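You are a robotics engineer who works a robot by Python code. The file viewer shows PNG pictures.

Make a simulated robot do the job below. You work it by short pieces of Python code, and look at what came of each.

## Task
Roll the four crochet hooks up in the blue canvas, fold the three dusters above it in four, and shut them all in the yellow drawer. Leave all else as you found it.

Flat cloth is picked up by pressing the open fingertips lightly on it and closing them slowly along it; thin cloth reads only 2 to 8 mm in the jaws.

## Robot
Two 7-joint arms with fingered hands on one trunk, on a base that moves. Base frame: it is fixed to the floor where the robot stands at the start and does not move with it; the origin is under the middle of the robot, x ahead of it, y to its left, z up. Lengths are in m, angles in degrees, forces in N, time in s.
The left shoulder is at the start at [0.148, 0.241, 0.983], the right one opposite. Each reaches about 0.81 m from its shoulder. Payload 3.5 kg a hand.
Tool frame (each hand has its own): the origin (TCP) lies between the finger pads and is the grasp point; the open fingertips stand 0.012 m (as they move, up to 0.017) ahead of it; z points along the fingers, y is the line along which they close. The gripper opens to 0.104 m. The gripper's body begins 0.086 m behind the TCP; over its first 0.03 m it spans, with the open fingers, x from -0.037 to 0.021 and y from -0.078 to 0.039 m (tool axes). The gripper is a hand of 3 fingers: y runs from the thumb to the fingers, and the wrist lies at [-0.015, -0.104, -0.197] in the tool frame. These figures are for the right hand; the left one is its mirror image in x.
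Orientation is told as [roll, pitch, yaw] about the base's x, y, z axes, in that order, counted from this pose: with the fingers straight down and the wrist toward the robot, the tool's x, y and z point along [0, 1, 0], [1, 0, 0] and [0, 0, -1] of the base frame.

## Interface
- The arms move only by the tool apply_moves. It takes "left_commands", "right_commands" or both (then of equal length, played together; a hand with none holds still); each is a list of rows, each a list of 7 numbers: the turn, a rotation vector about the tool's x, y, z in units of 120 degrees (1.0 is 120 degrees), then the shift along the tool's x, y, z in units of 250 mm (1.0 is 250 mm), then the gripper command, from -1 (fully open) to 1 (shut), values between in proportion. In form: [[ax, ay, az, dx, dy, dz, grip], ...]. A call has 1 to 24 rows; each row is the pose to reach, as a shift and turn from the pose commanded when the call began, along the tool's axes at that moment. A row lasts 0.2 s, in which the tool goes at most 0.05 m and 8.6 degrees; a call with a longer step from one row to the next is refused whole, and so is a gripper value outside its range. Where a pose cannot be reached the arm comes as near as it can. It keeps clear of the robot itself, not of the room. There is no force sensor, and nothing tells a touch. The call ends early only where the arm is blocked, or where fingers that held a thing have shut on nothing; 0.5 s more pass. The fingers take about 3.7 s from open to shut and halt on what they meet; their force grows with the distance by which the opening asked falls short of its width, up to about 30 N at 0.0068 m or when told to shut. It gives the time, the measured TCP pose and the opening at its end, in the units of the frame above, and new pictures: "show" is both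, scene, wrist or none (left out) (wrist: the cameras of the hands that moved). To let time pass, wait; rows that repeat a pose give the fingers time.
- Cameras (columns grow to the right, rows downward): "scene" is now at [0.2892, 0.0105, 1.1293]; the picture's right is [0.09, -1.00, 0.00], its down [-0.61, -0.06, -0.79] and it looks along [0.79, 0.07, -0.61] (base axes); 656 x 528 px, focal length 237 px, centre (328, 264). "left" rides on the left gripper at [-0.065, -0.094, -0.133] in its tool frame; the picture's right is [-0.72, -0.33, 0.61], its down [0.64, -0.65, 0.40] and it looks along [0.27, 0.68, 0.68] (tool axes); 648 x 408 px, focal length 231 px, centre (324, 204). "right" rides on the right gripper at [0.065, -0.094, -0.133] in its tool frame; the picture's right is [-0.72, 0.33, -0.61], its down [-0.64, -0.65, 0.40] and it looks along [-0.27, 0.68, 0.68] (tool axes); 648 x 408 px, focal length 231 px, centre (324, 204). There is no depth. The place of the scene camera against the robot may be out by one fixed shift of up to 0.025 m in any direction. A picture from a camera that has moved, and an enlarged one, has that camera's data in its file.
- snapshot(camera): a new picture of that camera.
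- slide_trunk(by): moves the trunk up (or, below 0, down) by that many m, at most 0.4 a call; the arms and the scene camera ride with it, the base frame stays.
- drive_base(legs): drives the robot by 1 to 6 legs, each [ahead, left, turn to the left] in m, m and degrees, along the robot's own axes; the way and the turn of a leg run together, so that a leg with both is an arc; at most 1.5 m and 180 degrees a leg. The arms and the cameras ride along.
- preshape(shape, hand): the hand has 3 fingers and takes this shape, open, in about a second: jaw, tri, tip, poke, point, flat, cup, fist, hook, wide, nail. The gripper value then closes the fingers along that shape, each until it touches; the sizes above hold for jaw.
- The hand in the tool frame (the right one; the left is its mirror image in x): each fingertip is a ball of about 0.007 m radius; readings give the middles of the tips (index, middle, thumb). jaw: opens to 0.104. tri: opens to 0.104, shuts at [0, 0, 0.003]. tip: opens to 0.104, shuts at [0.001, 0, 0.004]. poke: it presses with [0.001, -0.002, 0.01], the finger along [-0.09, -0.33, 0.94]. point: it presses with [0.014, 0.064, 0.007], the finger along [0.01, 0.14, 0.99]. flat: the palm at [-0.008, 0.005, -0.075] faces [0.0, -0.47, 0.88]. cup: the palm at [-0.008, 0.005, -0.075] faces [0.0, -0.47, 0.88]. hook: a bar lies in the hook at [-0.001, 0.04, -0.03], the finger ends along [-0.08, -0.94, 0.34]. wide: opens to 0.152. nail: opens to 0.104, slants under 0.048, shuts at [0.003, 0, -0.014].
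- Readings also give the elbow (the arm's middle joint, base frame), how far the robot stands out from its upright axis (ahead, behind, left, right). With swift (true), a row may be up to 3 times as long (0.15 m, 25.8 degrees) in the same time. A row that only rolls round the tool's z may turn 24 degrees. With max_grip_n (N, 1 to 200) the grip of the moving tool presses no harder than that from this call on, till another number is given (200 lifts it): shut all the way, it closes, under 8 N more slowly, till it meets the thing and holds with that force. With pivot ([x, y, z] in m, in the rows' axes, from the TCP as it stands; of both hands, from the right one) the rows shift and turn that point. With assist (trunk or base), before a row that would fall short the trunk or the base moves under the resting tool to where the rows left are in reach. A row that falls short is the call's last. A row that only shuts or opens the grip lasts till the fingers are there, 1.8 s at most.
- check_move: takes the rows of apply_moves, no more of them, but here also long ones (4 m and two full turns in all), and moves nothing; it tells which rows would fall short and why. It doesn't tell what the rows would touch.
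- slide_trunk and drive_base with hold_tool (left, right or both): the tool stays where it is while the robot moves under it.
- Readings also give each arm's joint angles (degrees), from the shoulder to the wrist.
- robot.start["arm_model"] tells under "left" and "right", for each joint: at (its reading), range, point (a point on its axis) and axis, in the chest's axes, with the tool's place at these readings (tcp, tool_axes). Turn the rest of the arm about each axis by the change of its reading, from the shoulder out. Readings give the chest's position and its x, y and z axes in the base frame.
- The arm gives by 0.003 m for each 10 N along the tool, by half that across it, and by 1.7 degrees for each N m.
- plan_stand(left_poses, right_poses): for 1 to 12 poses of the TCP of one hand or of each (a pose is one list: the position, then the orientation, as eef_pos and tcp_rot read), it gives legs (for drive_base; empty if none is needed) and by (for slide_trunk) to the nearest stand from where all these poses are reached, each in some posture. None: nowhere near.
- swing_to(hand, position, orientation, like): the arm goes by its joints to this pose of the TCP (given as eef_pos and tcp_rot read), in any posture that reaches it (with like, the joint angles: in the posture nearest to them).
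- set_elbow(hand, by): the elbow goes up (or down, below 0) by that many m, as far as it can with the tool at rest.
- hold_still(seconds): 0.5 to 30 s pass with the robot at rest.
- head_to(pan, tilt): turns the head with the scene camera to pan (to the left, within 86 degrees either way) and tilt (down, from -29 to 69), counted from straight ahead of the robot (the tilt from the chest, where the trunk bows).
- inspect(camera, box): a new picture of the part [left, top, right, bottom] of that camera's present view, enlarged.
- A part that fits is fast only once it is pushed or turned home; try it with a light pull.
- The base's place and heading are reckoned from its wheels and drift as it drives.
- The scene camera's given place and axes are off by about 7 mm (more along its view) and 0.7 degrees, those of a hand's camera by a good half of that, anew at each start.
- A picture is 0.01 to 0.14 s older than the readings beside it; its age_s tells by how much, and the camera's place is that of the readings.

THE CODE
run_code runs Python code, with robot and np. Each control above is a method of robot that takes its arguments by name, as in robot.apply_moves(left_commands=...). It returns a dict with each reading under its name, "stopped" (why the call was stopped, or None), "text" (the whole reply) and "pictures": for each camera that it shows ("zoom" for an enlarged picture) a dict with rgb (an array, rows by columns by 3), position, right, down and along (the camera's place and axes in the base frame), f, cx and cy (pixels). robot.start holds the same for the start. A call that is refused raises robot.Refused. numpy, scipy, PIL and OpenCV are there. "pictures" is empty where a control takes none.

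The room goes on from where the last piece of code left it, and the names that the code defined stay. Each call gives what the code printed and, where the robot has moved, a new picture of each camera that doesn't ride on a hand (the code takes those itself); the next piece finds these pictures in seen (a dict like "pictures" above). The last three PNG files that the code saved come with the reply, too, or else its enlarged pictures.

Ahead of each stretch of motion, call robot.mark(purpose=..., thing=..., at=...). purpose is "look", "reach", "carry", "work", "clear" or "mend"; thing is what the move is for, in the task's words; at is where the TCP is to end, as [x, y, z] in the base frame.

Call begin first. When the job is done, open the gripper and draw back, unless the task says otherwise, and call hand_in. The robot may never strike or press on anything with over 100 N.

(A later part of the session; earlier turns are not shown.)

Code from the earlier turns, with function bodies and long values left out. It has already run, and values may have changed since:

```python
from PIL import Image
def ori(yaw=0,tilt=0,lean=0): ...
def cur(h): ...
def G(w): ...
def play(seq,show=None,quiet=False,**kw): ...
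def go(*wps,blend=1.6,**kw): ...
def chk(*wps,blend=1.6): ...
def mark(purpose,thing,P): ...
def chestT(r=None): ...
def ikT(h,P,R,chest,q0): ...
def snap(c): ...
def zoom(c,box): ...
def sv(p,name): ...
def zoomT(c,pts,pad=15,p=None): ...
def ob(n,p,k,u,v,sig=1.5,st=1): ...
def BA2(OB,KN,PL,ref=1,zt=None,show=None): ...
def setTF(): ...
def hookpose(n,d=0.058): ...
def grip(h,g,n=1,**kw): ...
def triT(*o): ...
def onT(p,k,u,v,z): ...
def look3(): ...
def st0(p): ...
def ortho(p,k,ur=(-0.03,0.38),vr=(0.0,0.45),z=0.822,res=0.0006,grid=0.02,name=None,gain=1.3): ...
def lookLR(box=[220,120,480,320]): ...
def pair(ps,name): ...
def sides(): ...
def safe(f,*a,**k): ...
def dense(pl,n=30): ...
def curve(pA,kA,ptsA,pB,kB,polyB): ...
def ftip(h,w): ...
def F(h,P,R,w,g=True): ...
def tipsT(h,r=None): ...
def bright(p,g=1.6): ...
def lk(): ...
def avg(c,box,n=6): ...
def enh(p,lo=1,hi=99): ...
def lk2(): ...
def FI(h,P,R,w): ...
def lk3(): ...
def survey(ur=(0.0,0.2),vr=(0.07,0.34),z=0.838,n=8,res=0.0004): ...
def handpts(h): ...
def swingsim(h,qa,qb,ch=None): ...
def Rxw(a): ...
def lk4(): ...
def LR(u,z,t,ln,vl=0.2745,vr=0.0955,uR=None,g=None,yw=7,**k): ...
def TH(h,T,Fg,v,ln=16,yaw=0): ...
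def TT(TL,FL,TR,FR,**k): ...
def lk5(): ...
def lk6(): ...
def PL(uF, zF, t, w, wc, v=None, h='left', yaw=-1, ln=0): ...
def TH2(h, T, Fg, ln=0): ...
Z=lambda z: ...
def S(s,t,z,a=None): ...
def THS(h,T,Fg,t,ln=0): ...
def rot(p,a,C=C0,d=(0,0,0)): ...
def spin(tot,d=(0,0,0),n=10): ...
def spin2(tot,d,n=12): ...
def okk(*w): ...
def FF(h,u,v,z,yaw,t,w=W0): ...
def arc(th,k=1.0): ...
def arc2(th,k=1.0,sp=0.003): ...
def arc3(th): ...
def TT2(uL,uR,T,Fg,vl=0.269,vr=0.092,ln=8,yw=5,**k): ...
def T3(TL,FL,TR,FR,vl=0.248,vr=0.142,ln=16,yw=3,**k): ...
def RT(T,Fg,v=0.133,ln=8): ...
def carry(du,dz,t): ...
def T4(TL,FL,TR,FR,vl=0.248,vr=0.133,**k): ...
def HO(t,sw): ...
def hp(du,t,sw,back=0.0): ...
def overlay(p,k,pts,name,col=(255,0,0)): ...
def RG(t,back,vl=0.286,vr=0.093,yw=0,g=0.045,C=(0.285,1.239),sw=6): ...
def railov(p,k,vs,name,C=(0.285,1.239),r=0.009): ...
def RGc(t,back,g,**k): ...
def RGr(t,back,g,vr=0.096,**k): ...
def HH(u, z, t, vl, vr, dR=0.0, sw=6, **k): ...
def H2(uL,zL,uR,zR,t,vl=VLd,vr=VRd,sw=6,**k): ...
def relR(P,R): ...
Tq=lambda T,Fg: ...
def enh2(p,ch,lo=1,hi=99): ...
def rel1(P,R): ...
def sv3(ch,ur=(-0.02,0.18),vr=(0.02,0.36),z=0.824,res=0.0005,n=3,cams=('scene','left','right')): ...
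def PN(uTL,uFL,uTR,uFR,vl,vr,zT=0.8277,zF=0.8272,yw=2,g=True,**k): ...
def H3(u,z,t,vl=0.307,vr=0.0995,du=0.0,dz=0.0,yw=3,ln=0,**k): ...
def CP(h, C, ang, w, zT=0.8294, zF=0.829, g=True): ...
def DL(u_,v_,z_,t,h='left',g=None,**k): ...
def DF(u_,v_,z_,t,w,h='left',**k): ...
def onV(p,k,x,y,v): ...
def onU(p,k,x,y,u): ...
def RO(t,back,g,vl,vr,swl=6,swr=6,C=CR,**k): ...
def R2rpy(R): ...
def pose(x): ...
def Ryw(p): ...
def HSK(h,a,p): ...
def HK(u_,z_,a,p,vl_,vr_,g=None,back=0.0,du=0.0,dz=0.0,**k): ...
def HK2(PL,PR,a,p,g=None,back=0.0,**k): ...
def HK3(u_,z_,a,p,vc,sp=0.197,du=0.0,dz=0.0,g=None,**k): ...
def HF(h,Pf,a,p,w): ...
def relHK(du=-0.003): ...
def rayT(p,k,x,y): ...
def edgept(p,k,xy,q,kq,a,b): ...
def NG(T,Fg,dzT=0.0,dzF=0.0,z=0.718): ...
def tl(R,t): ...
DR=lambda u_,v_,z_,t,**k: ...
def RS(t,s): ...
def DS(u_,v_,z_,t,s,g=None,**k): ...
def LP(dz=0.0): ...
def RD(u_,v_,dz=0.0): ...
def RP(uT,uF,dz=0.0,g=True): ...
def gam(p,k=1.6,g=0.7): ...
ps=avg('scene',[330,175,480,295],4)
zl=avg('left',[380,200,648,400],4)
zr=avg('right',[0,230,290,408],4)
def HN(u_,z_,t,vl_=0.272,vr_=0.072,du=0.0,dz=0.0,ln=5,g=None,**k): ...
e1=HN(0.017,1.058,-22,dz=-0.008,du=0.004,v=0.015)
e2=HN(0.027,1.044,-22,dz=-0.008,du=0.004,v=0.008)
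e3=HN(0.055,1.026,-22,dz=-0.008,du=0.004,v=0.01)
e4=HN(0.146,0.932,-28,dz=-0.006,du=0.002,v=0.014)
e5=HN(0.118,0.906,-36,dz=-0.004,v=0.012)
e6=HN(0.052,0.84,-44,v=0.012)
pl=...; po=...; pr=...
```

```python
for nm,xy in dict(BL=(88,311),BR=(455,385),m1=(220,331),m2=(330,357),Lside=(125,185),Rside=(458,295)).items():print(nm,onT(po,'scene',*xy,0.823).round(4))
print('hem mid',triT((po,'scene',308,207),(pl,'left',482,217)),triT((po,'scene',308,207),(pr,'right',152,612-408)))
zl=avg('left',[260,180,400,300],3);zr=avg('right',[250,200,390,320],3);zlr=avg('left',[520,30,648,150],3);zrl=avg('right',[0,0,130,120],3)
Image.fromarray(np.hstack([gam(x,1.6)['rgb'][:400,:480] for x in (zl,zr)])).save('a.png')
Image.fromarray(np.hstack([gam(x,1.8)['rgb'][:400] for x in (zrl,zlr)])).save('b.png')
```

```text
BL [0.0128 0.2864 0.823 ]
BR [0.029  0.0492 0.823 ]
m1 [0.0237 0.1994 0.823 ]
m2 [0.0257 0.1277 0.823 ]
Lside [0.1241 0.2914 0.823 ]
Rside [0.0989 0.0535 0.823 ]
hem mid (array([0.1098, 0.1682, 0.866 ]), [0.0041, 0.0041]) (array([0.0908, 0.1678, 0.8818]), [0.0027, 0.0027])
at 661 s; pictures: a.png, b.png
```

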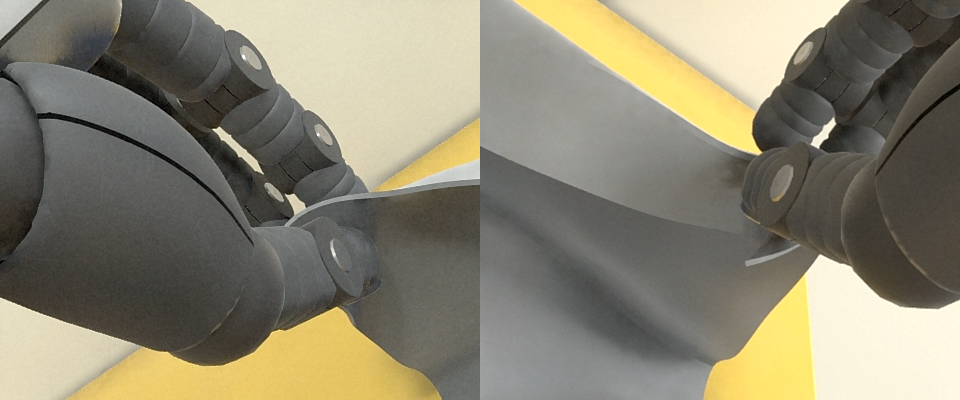

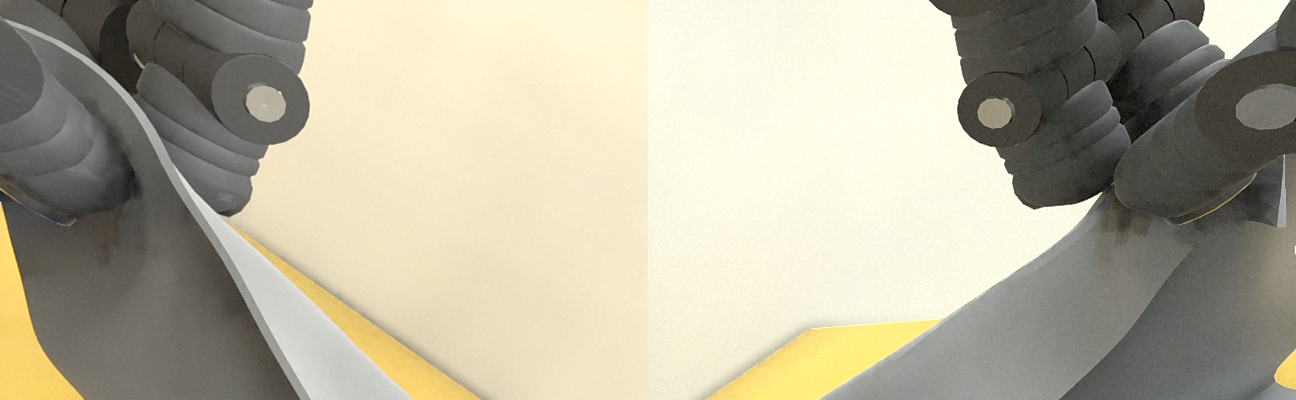

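```python
def HN2(PL,PR,t,ln=5,g=None,**k):
    return dict(L=(np.array(PL,float),ori(-4,t,-ln),g),R=(np.array(PR,float),ori(-2,t,ln),g),**k)
f1=HN2([0.07,0.273,0.892],[0.082,0.066,0.89],-40,v=0.012)
f2=HN2([0.028,0.273,0.866],[0.044,0.063,0.868],-44,v=0.01)
f3=HN2([0.038,0.273,0.841],[0.054,0.063,0.843],-44,v=0.006)
if okk(f1,f2,f3):
    r=safe(go,f1,f2,f3,max_grip_n=13)
    po=avg('scene',[315,190,475,318],3);sv(bright(po,1.8),'a')
    pl=snap('left');pr=snap('right');pair([bright(pl,1.5),bright(pr,1.5)],'b')
```

```text
rows 16 clock 665.0
left T [0.0377 0.2739 0.8405] yaw,tilt,lean [ -3.8 -43.7  -4.9] err [-0.3  0.9 -0.5] w 0.0 elb [-0.17  0.52  1.09] q [61.5, 24.2, -123.4, 95.6, -36.0, -86.0, 131.4]
right T [0.0541 0.0639 0.8437] yaw,tilt,lean [ -1.8 -43.8   5.1] err [0.1 0.9 0.7] w 0.0042 elb [-0.33 -0.16  0.98] q [16.3, 24.1, -57.5, 94.0, -63.0, -54.2, 100.6]
at 665 s; pictures: scene, a.png, b.png
```

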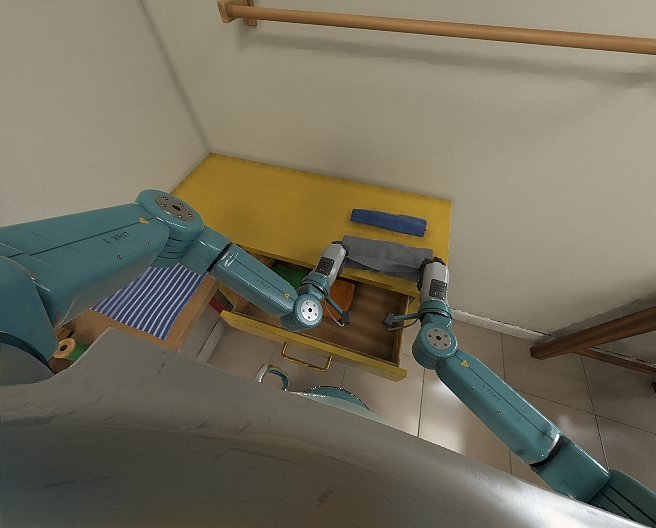

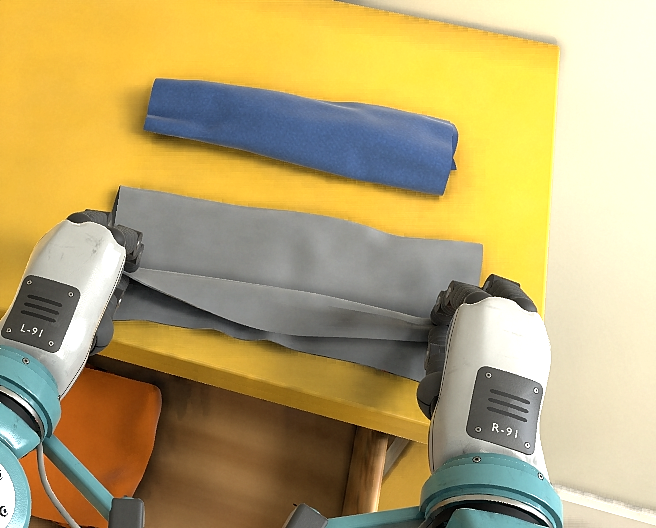

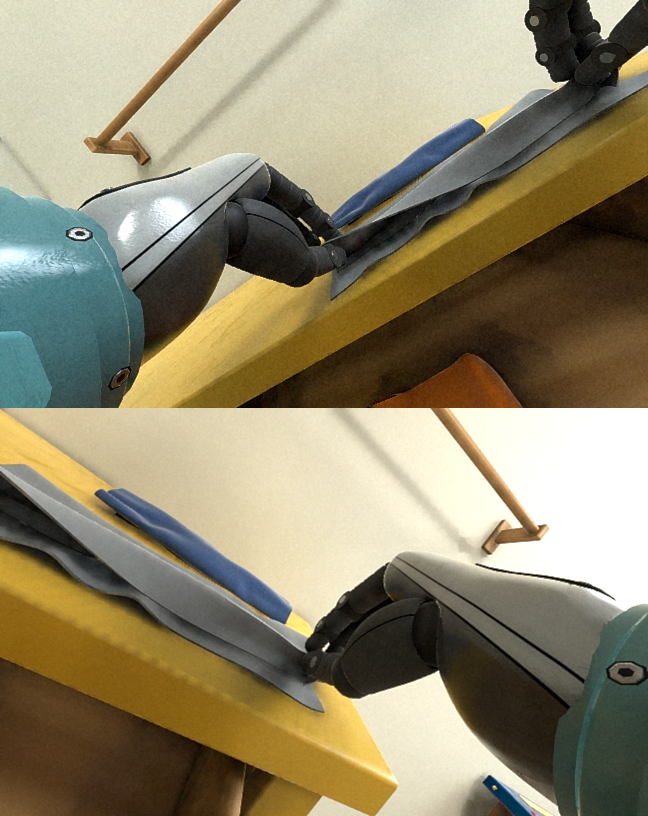

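```python
def TT(h,Pt,R,w):return (np.array(Pt)-R@np.array([0,-(w/2+0.0075),0.003]),R,G(w))
tl_=tipsT('left')[2];tr_=tipsT('right')[2];print(tl_,tr_)
RL_,RR_=cur('left')[1],cur('right')[1]
w1=dict(L=TT('left',tl_+[-0.002,0,0],RL_,0.016),R=TT('right',tr_+[-0.004,0,0.001],RR_,0.018),gv=0.12,v=0.005)
w2=dict(L=TT('left',tl_+[-0.028,0.006,0.001],RL_,0.024),R=TT('right',tr_+[-0.018,-0.004,0.008],RR_,0.028),v=0.008)
w3=dict(L=TT('left',tl_+[-0.04,0.03,0.05],ori(-10,-32,-8),0.035),R=TT('right',tr_+[-0.025,-0.015,0.055],ori(10,-30,5),0.04),v=0.02)
if okk(w1,w2,w3):
    mark('clear','grey duster',w3['L'][0])
    r=safe(go,w1,w2,w3,max_grip_n=13)
    ps3=sv3(None,ur=(-0.02,0.18),vr=(0.0,0.33),z=0.825)
    sv(bright(ps3[0],1.8),'a')
```

```text
[0.0349 0.2721 0.8341] [0.0511 0.0653 0.8393]
rows 11 clock 667.6
left T [0.0141 0.3016 0.8998] yaw,tilt,lean [ -9.9 -32.   -8.1] err [-0.5  0.8  0. ] w 0.0334 elb [-0.18  0.6   1.16] q [73.3, 41.5, -122.0, 119.1, -26.9, -72.2, 123.1]
right T [0.0481 0.0533 0.9107] yaw,tilt,lean [  9.8 -29.9   5.1] err [-0.3  0.6  0.2] w 0.0369 elb [-0.29 -0.23  1.03] q [26.0, 39.3, -56.2, 115.9, -18.8, -52.6, 72.1]
at 668 s; pictures: scene, c.png, a.png
```

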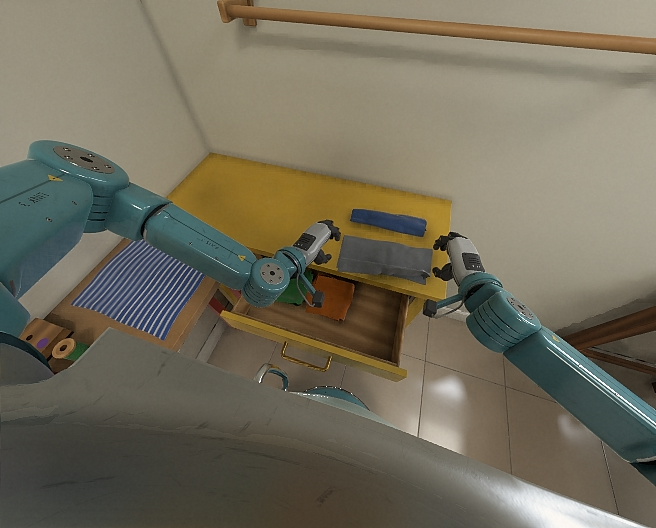

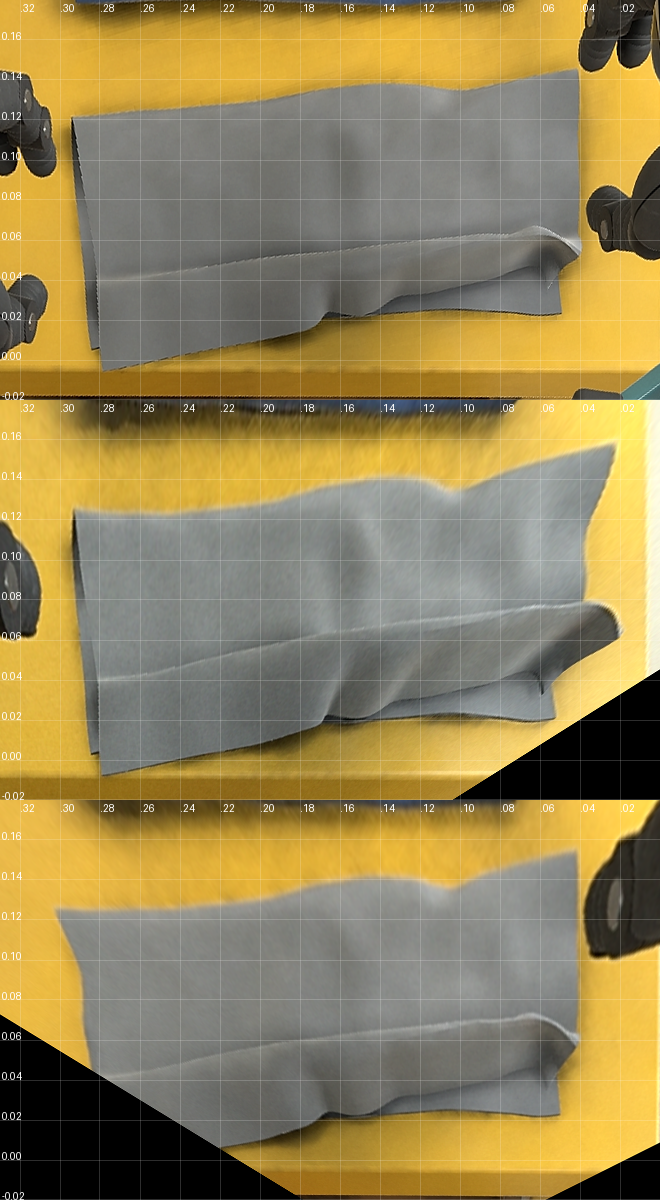

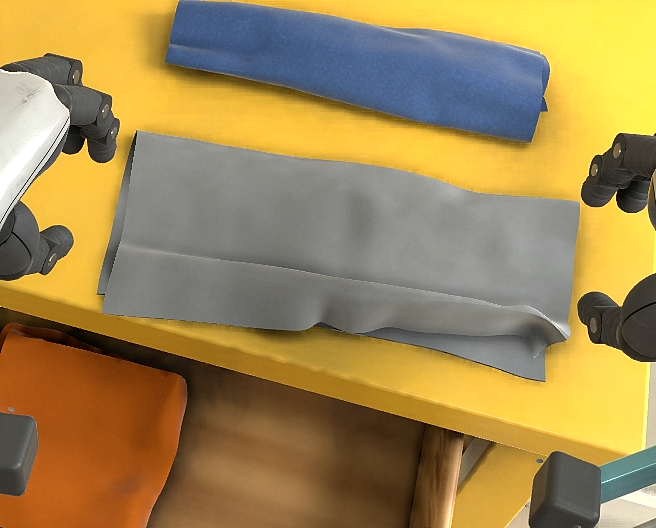

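```python
pts=[[0.01,0.03,0.82],[0.08,0.03,0.84],[0.01,0.18,0.82],[0.08,0.18,0.84]]
zr=zoomT('right',pts,pad=8);zl=zoomT('left',pts,pad=8);ps=avg('scene',[365,235,450,300],5)
sv(gam(zr,1.4),'a');sv(gam(zl,1.5),'b');sv(gam(ps,1.5),'c')
```

```text
at 668 s; pictures: a.png, b.png, c.png
```

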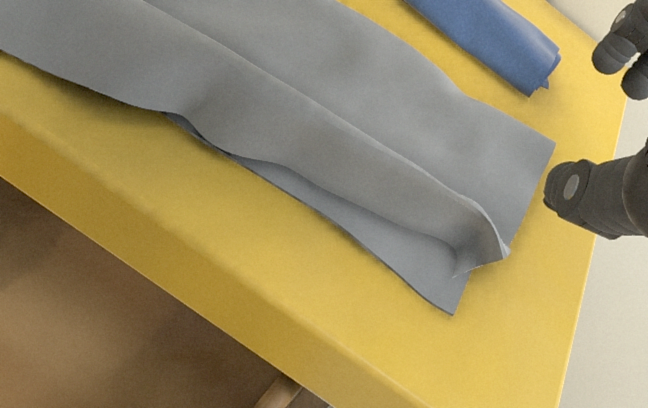

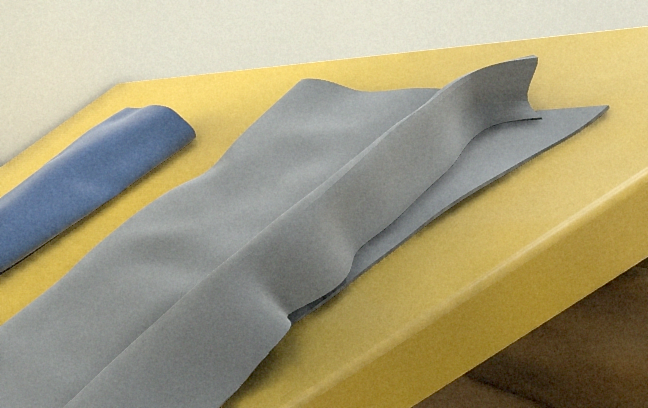

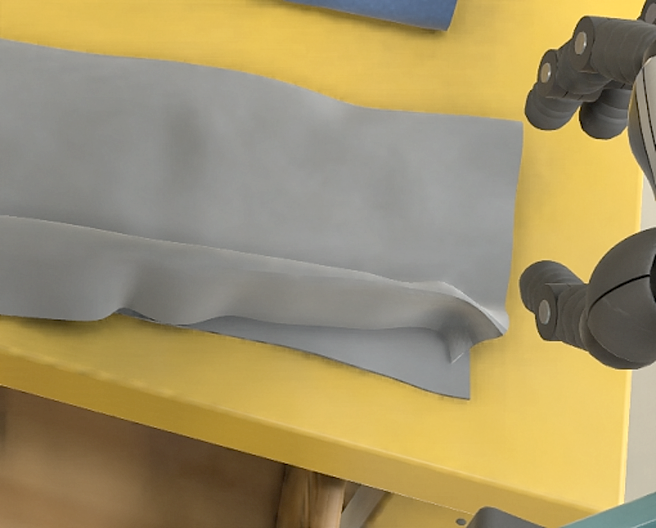

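```python
def IR(u_,v_,z_,t=9,w=0.012):return F('right',[u_,v_,z_],ori(90,t),w)
def LP2(dz=0.0):return TH('left',(0.042,0.828+dz),(0.085,0.8325+dz),0.268,ln=25)
i1=dict(R=([0.05,0.10,0.895],ori(55,-10),G(0.025)),L=LP2(0.035),w=8.2)
i2=dict(R=IR(0.043,0.19,0.85),L=LP2(0.008),w=8.2)
i3=dict(R=IR(0.043,0.185,0.8305),L=LP2(),v=0.005)
i4=dict(R=IR(0.046,0.11,0.8302),v=0.008)
i5=dict(R=IR(0.046,0.035,0.8302),v=0.008)
i6=dict(R=IR(0.05,0.03,0.87,0,0.03),v=0.014)
if okk(i1,i2,i3,i4,i5,i6):
    mark('mend','grey duster',i5['R'][0])
    r=safe(go,i1,i2,i3,max_grip_n=13);print(tipsT('right').round(4),tipsT('left').round(4))
    r=safe(go,i4,max_grip_n=13)
    po=avg('scene',[325,215,465,315],3);sv(gam(po,1.5),'a');pl=avg('left',[330,90,648,330],2);sv(gam(pl,1.5),'b')
```

```text
rows 17 clock 671.4
left T [0.0631 0.2712 0.8356] yaw,tilt,lean [ -0.2  -8.1 -25. ] err [-0.1  0.7  2.2] w 0.0285 elb [-0.16  0.57  1.16] q [73.4, 34.9, -114.8, 96.3, -1.1, -40.3, 129.8]
right T [0.0406 0.1729 0.8367] yaw,tilt,lean [90.   9.1  0.1] err [0.1 0.1 0.2] w 0.0106 elb [-0.11 -0.09  1.16] q [75.5, 11.1, -101.4, 61.8, 101.4, -46.9, -47.5]
[[0.0354 0.1791 0.8338]
 [0.0511 0.1817 0.8331]
 [0.0402 0.1682 0.8378]] [[0.0838 0.2647 0.8375]
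 [0.0855 0.2799 0.8299]
 [0.0421 0.268  0.8306]]
rows 11 clock 674.2
right T [0.0431 0.0984 0.8362] yaw,tilt,lean [90.   9.   0.1] err [-0.4  0.6  0. ] w 0.0 elb [-0.13 -0.15  1.16] q [75.8, 22.6, -100.9, 68.8, 103.3, -47.5, -53.2]
at 674 s; pictures: scene, a.png, b.png
```

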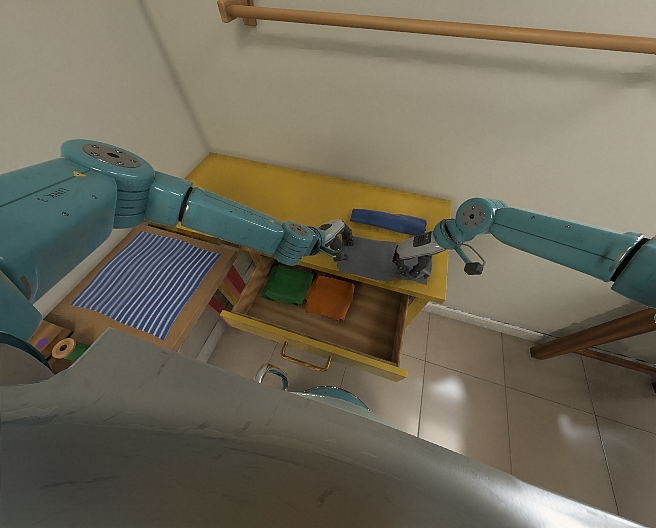

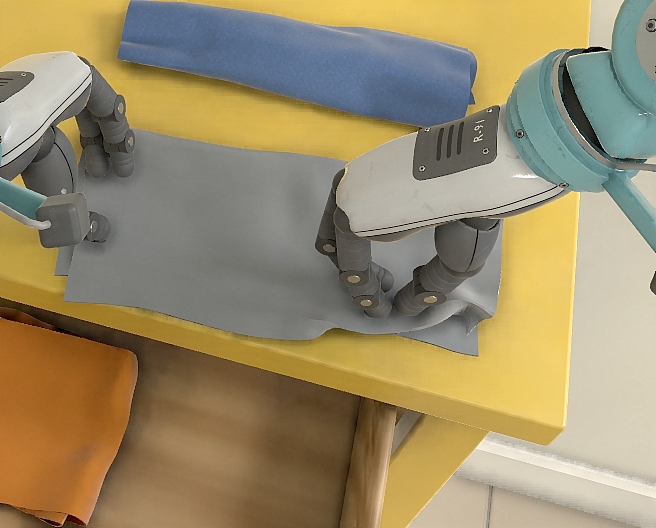

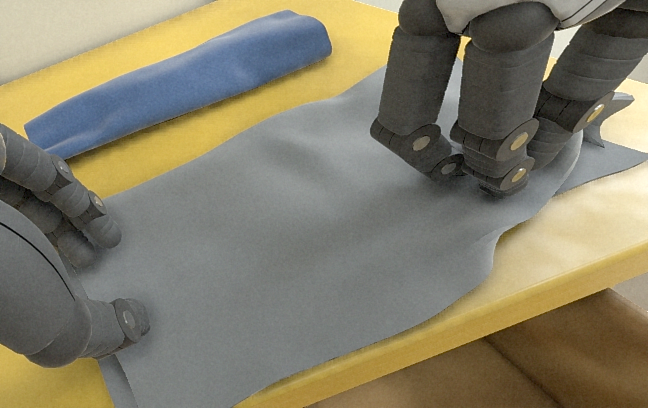

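```python
print(tipsT('right').round(4))
i5=dict(R=IR(0.046,0.075,0.8285),v=0.008);i5b=dict(R=IR(0.044,0.03,0.8285),v=0.008)
i6=dict(R=IR(0.06,0.04,0.875,0,0.04),L=LP2(0.03),v=0.014)
if okk(i5,i5b,i6):
    r=safe(go,i5,i5b,i6,max_grip_n=13)
    ps3=sv3(None,ur=(-0.02,0.18),vr=(0.0,0.33),z=0.825)
    sv(gam(ps3[0],1.5),'a')
```

```text
[[0.037  0.1044 0.8303]
 [0.0543 0.1054 0.8304]
 [0.0419 0.0899 0.8347]]
rows 17 clock 678.0
left T [0.0633 0.271  0.8632] yaw,tilt,lean [ -0.3  -8.2 -24.9] err [ 0.1  0.5 -0.2] w 0.0277 elb [-0.15  0.58  1.18] q [77.9, 36.4, -116.0, 101.1, 2.8, -42.4, 128.3]
right T [0.0576 0.013  0.8793] yaw,tilt,lean [90.   0.3  0. ] err [ 0.1 -0.   0.3] w 0.038 elb [-0.16 -0.22  1.17] q [74.1, 37.2, -91.3, 70.7, 115.3, -54.3, -71.8]
at 678 s; pictures: scene, c.png, a.png
```

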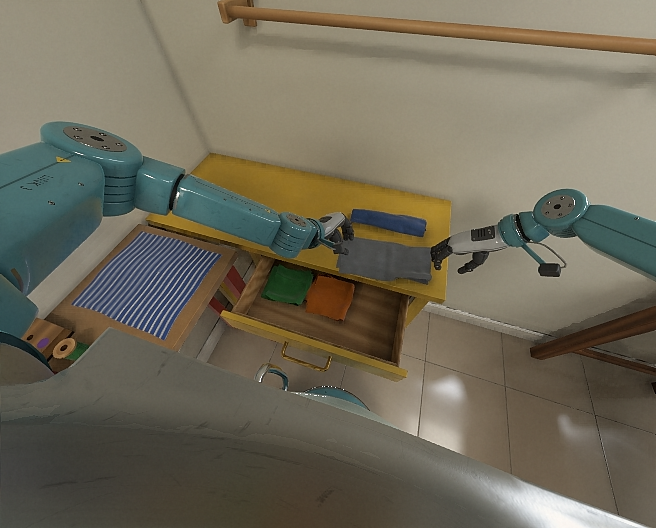

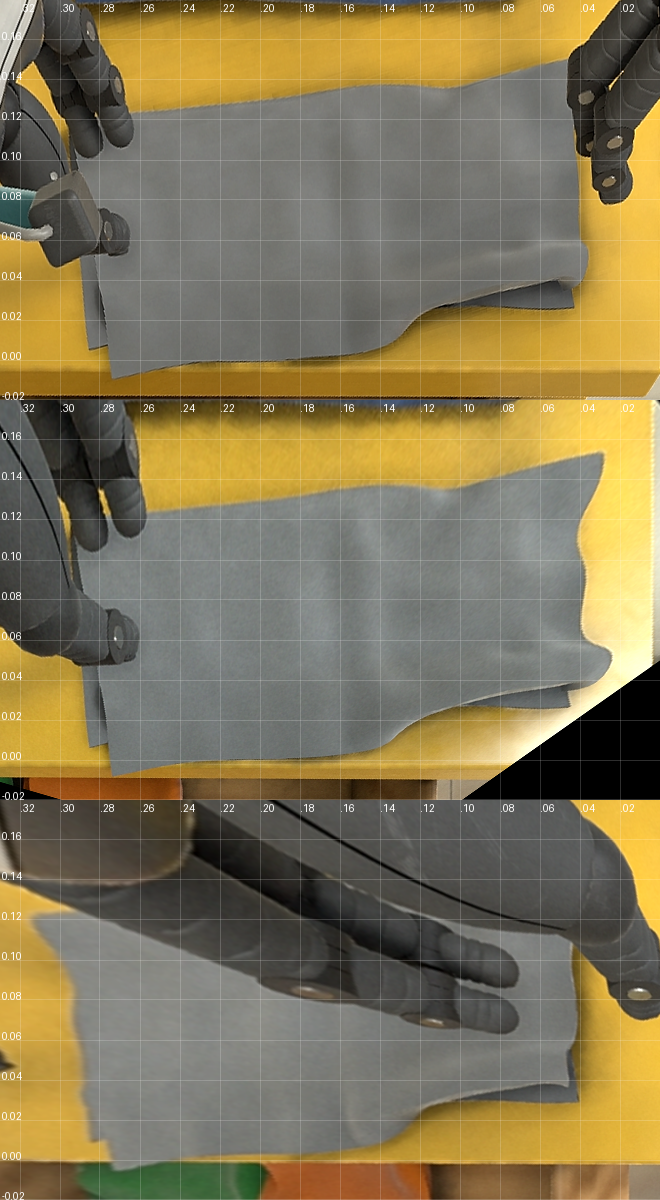

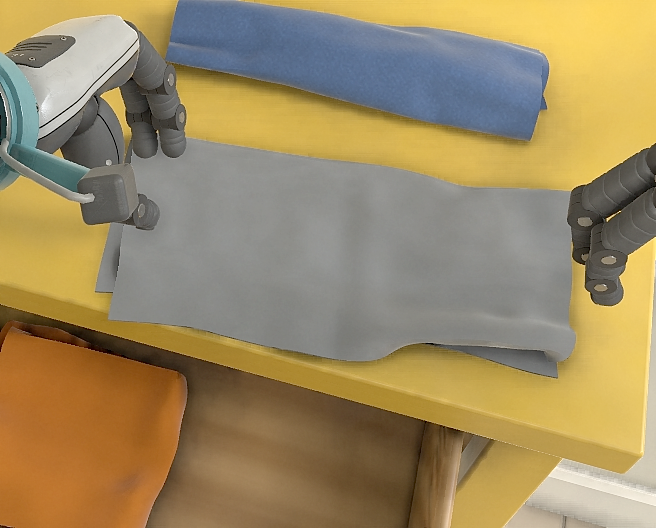

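```python
pts=[[0.0,0.03,0.82],[0.07,0.03,0.84],[0.0,0.16,0.82],[0.07,0.16,0.84]]
zr=zoomT('right',pts,pad=8);zl=zoomT('left',pts,pad=8);ps=avg('scene',[365,235,450,300],5)
sv(gam(zr,1.4),'a');sv(gam(zl,1.5),'b');sv(gam(ps,1.5),'c')
```

```text
at 678 s; pictures: a.png, b.png, c.png
```

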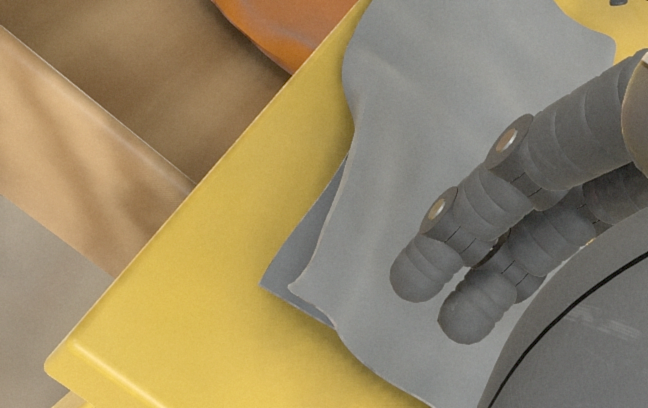

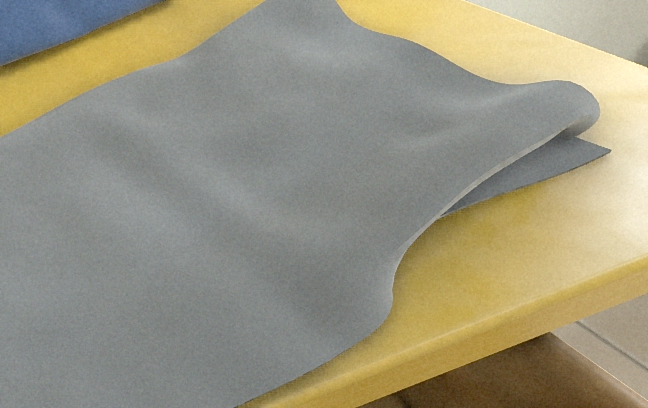

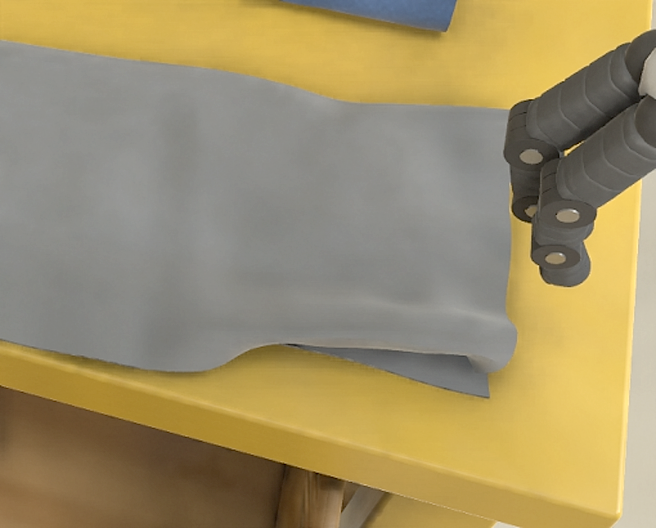

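```python
Cg=(0.088,0.166);AG=4
h1=dict(R=CP('right',Cg,AG,0.066,0.862,0.8616),L=([0.04,0.42,0.92],ori(0,-5,-18),G(0.07)),v=0.03)
h2=dict(R=CP('right',Cg,AG,0.066,0.836,0.8356),v=0.012)
h3=dict(R=CP('right',Cg,AG,0.066,0.8262,0.8264),v=0.004)
h4=dict(R=CP('right',Cg,AG,0.034,0.8262,0.8264),gv=0.06)
if okk(h1,h2,h3,h4):
    mark('reach','grey duster',h3['R'][0])
    r=safe(go,h1,h2,h3,max_grip_n=18);print(tipsT('right').round(4))
    r=safe(go,h4,max_grip_n=18);print(tipsT('right').round(4))
    po=avg('scene',[325,195,465,307],3);sv(gam(po,1.5),'a')
    pr=avg('right',[148,120,428,340],2);sv(gam(pr,1.2),'b')
    pl=zoomT('left',[[0,0.05,0.82],[0.15,0.05,0.86],[0,0.29,0.82],[0.15,0.29,0.82]]);sv(gam(pl,1.4),'c')
```

```text
rows 14 clock 681.2
left T [0.0398 0.4208 0.9203] yaw,tilt,lean [ -0.   -5.3 -18.1] err [-0.2  0.8  0.3] w 0.0714 elb [-0.23  0.67  1.25] q [95.3, 61.3, -125.4, 113.8, 19.0, -32.2, 105.5]
right T [0.0886 0.1676 0.8329] yaw,tilt,lean [93.9 -0.7 -0.1] err [0.6 1.4 3.1] w 0.0657 elb [-0.12 -0.05  1.13] q [69.6, 3.3, -87.7, 32.7, 115.3, -56.9, -81.2]
[[0.0799 0.2058 0.8293]
 [0.0961 0.2087 0.829 ]
 [0.0922 0.1262 0.8298]]
rows 12 clock 687.0
right T [0.0892 0.166  0.8325] yaw,tilt,lean [93.9 -1.1 -0.2] err [ 1.2 -0.2  2.7] w 0.0319 elb [-0.12 -0.05  1.13] q [69.5, 3.3, -87.3, 32.3, 115.6, -57.1, -82.0]
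[[0.082  0.1848 0.8296]
 [0.0993 0.1883 0.8298]
 [0.0907 0.1454 0.8307]]
at 688 s; pictures: scene, a.png, b.png, c.png
```

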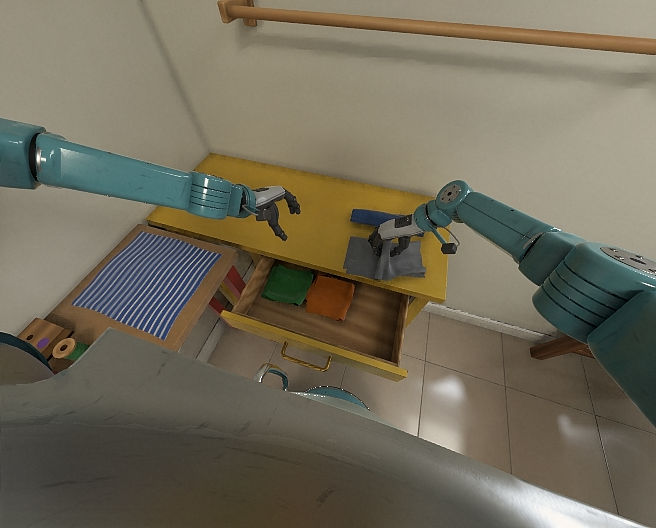

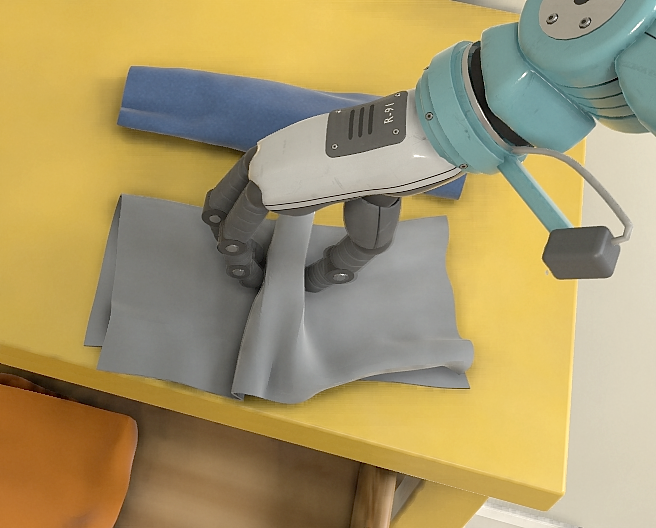

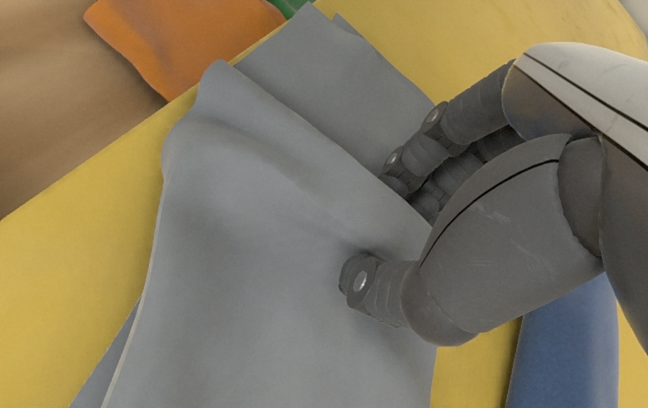

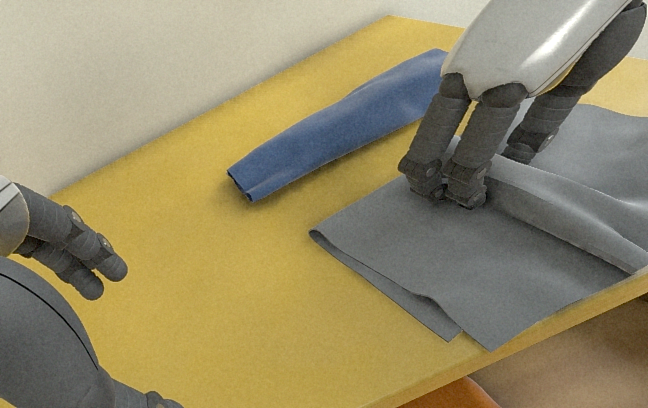

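```python
h5=dict(R=CP('right',Cg,AG,0.014,0.8262,0.8264),gv=0.06)
Pc,Rc,_=CP('right',Cg,AG,0.010,0.8266,0.8268)
k1=dict(R=(Pc,Rc,1),gv=0.07)
r=safe(go,h5,k1,dict(n=3),max_grip_n=18);print(tipsT('right').round(4))
po=avg('scene',[325,195,465,307],3);sv(gam(po,1.5),'a')
pr=avg('right',[148,120,428,340],2);sv(gam(pr,1.2),'b')
pl=zoomT('left',[[0,0.05,0.82],[0.15,0.05,0.86],[0,0.29,0.82],[0.15,0.29,0.82]]);sv(gam(pl,1.4),'c')
```

```text
rows 15 clock 691.5
right T [0.0891 0.1671 0.8321] yaw,tilt,lean [94.  -2.7 -0.1] err [1.1 1.1 1.9] w 0.0091 elb [-0.12 -0.05  1.13] q [68.8, 3.5, -86.0, 31.6, 116.6, -57.5, -83.9]
[[0.0817 0.1782 0.829 ]
 [0.0999 0.1782 0.8299]
 [0.089  0.1629 0.8323]]
at 692 s; pictures: scene, a.png, b.png, c.png
```

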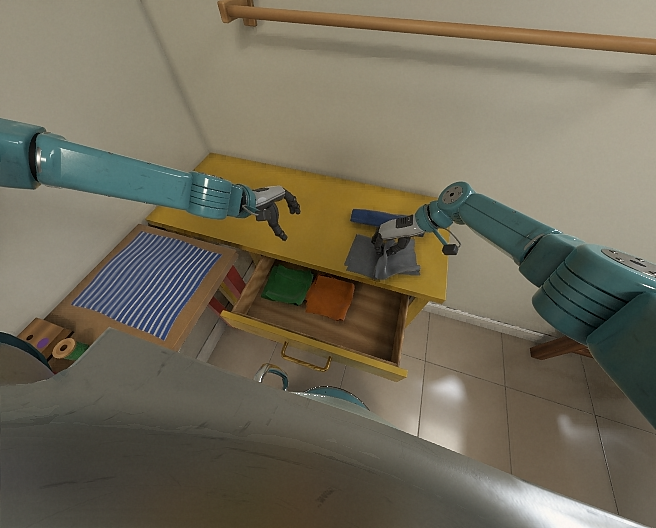

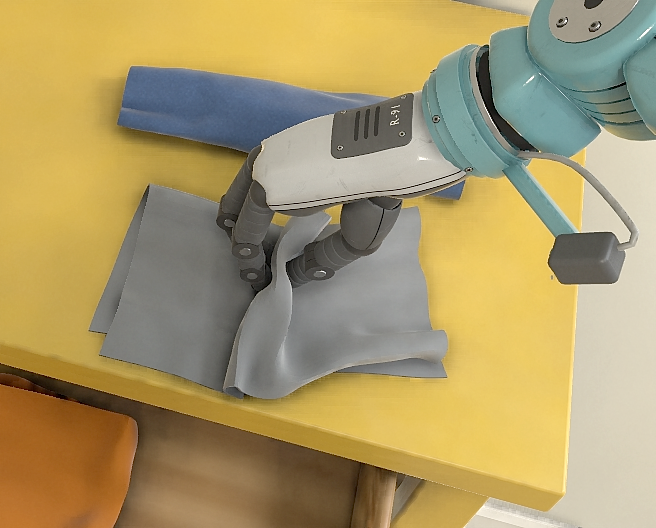

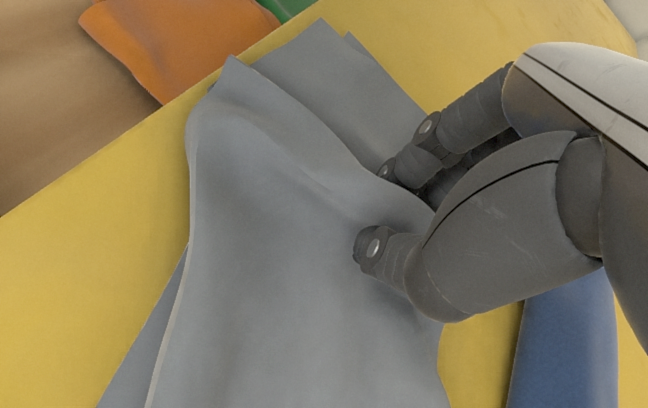

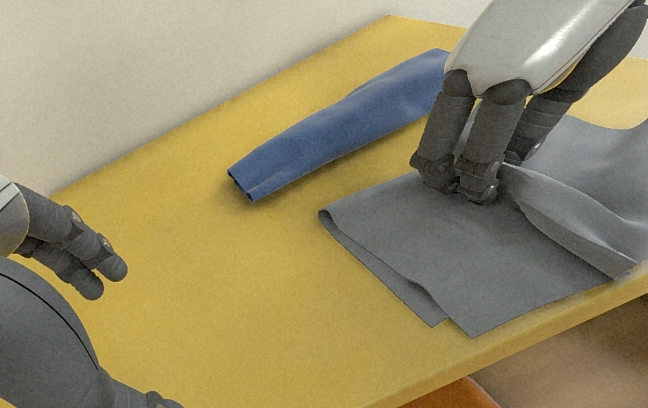

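```python
for nm,xy in dict(nl=(100,355),nl2=(89,331),fl=(150,185),nr=(447,377),fr=(418,208)).items():print(nm,onT(po,'scene',*xy,0.826).round(3))
k2=dict(R=(Pc+[0,0,0.025],Rc,1),v=0.004)
k3=dict(R=([0.08,0.166,0.968],Rc,1),v=0.016)
mark('work','grey duster',[0.08,0.166,0.968])
r=safe(go,k2,max_grip_n=18)
if r['right_width']>0.006:
    r=safe(go,k3,max_grip_n=18)
for i in range(4):po=zoom('scene',[335,185,445,275])
sv(gam(po,1.5),'a')
pl=avg('left',[400,0,648,200],2);pr=avg('right',[150,150,420,380],2);sv(gam(pr,1.2),'b');sv(gam(pl,1.4),'c')
```

```text
nl [0.004 0.257 0.826]
nl2 [0.018 0.267 0.826]
fl [0.135 0.259 0.826]
nr [0.049 0.066 0.826]
fr [0.166 0.096 0.826]
rows 8 clock 693.4
right T [0.0882 0.1666 0.8559] yaw,tilt,lean [94.  -2.6 -0.1] err [0.2 0.5 0.7] w 0.0091 elb [-0.12 -0.07  1.14] q [72.2, 7.9, -90.2, 41.2, 118.4, -55.5, -77.9]
rows 9 clock 695.6
right T [0.0806 0.166  0.9681] yaw,tilt,lean [94.  -2.5 -0.1] err [0.6 0.  0.1] w 0.0091 elb [-0.11 -0.12  1.21] q [84.2, 17.7, -91.3, 63.5, 116.6, -57.2, -60.0]
at 697 s; pictures: scene, a.png, b.png, c.png
```

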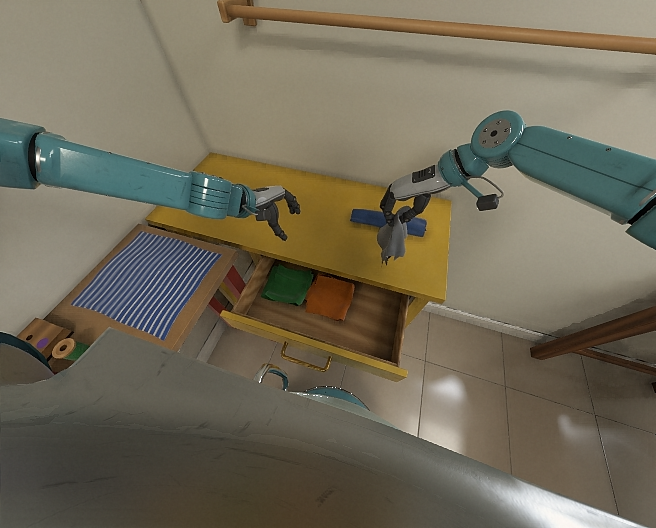

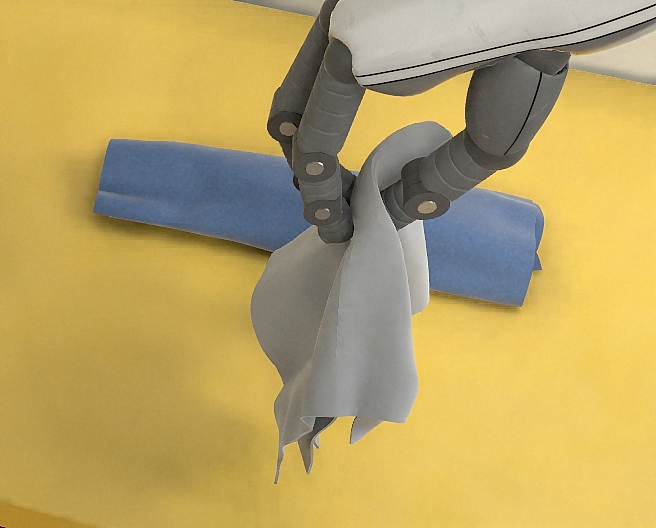

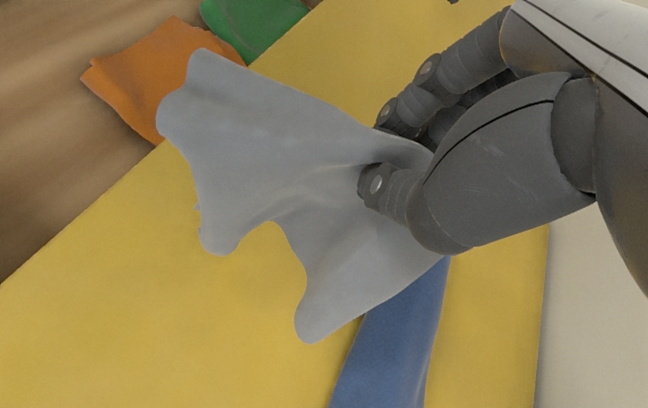

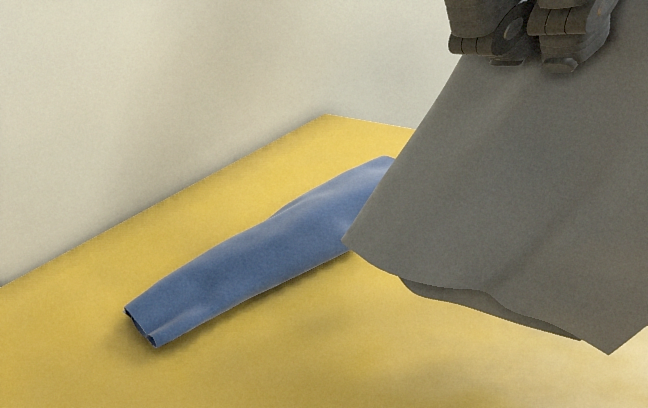

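```python
po=avg('scene',[335,185,445,275],3)
for k,(a_,b_) in dict(nridge=((305,418),(195,50)),nwave=((412,412),(157,115)),rnear=((352,443),(205,248)),rfar=((426,308),(308,343)),fridge=((430,122),(445,258))).items():
    X,e=triT((po,'scene',*a_),(pr,'right',*b_));print(k,X.round(3),e)
for k,(a_,b_) in dict(lnear=((276,484),(608,354)),lfar=((272,253),(342,241)),inner=((309,473),(580,340))).items():
    X,e=triT((po,'scene',*a_),(pl,'left',*b_));print(k,X.round(3),e)
```

```text
nridge [-0.007  0.17   0.944] [0.0015, 0.0015]
nwave [0.003 0.135 0.951] [0.0002, 0.0002]
rnear [0.057 0.143 0.85 ] [0.0005, 0.0005]
rfar [0.123 0.126 0.876] [0.0023, 0.0023]
fridge [0.118 0.151 0.979] [0.0039, 0.0039]
lnear [0.023 0.171 0.854] [0.0001, 0.0001]
lfar [0.129 0.198 0.88 ] [0.0003, 0.0003]
inner [0.039 0.157 0.843] [0.0006, 0.0006]
at 697 s; pictures: 2437_zoom.png, 2438_zoom.png, 2439_zoom.png
```

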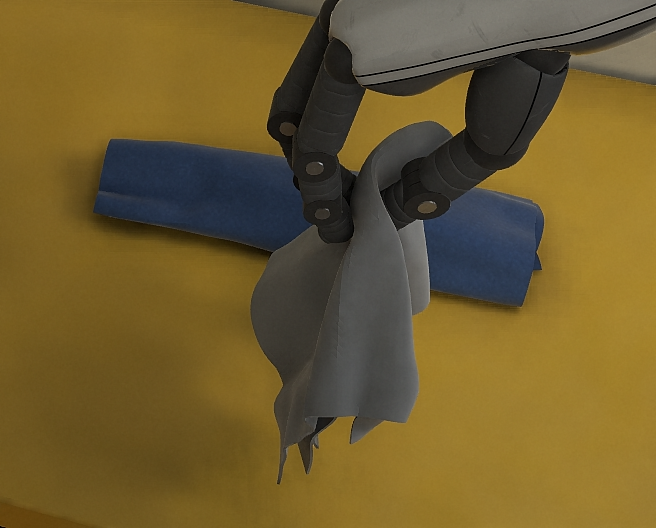

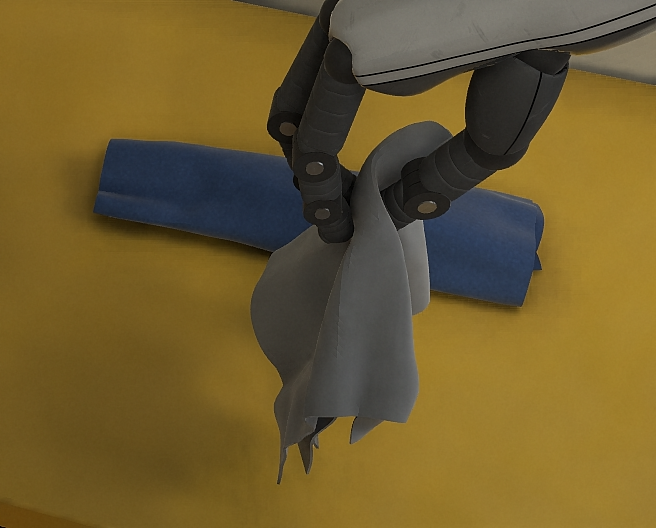

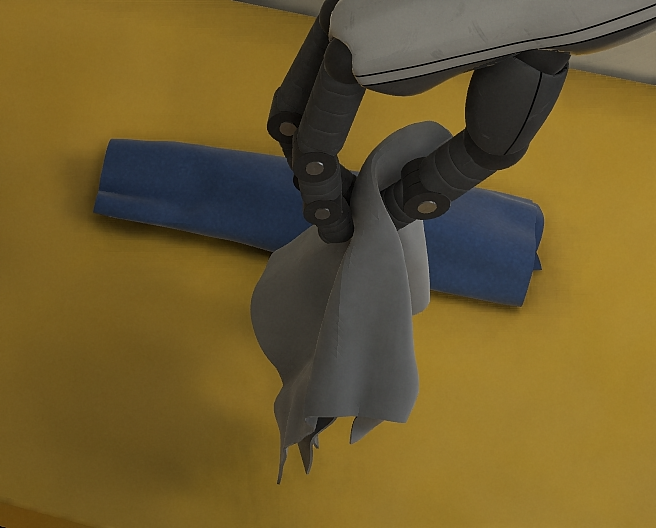

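```python
p1=[DS(0.0,0.165,0.972,6,3,v=0.02),DS(-0.068,0.162,0.958,16,8,v=0.02),DS(-0.072,0.16,0.89,28,10,v=0.016),DS(-0.07,0.152,0.845,36,10,v=0.012),DS(-0.066,0.125,0.828,42,10,v=0.008)]
p2=[DS(-0.064,0.122,0.808,43,9),DS(-0.062,0.172,0.783,43,8),DS(-0.062,0.206,0.7275,43,8)]
if okk(*p1,*p2):
    mark('carry','grey duster',[-0.062,0.206,0.7275])
    r=safe(go,*p1,max_grip_n=18)
    for i in range(3): ps=zoom('scene',[335,270,435,355])
    pr=avg('right',[160,130,420,340],2)
    sv(gam(ps,1.7),'a');sv(gam(pr,1.5),'b')
```

```text
25 right hand would fall short: row 23, 24 (row 23: the arm would meet the robot's body; short by 0.003 m and 0.0 degrees; the last pose is in reach with the trunk moved by -0.1 m; with assist the robot looks for a place from which the rows are in reach)
right fingertips at the last pose, as now bent (base frame): [[0.549, 0.0, 0.719], [0.566, -0.004, 0.717], [0.554, -0.01, 0.73]]
at 697 s; pictures: scene
```

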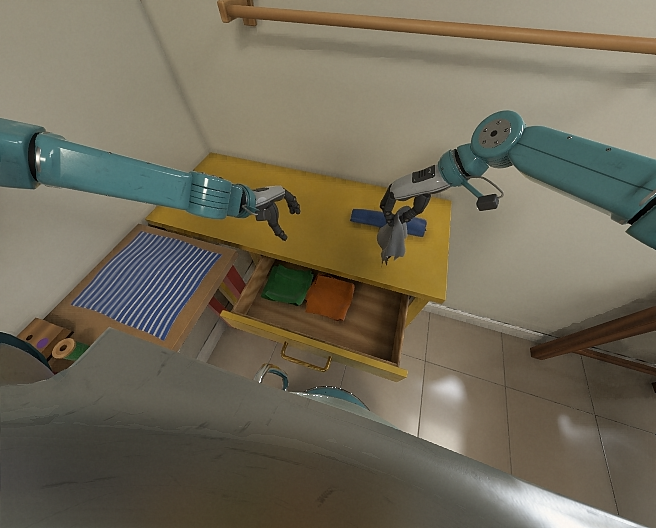

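```python
def DFR(u_,v_,z_,t,s,w,**k):return dict(R=F('right',[u_,v_,z_],RS(t,s),w),**k)
for s_,t_ in [(5,42),(3,42),(3,38),(0,40)]:
    p2=[DS(-0.064,0.122,0.808,43,9),DS(-0.062,0.172,0.783,43,s_+2),DS(-0.06,0.206,0.7275,t_,s_)]
    p3=[DFR(-0.06,0.248,0.728,24,0,0.026),DFR(-0.06,0.27,0.732,17,0,0.026),DFR(-0.07,0.26,0.86,0,-5,0.04)]
    print(s_,t_,okk(*p1,*p2,*p3))
```

```text
5 42 True
3 42 True
3 38 True
0 40 True
at 697 s; pictures: scene
```

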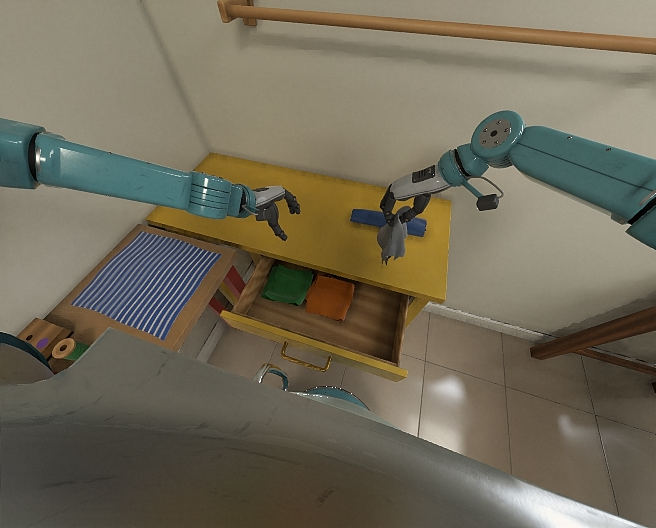

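```python
mark('carry','grey duster',[-0.06,0.206,0.7275])
r=safe(go,*p1,max_grip_n=18)
for i in range(3): ps=zoom('scene',[335,270,435,355])
pr=avg('right',[160,130,420,340],2)
sv(gam(ps,1.7),'a');sv(gam(pr,1.5),'b')
```

```text
rows 22 clock 701.7
right T [-0.0661  0.1258  0.8281] yaw,tilt,lean [83.2 42.3  7.3] err [-0.1  0.8  0.1] w 0.0087 elb [-0.1  -0.05  1.19] q [83.2, 2.0, -119.0, 73.5, 93.3, -65.2, -11.3]
at 702 s; pictures: scene, a.png, b.png
```

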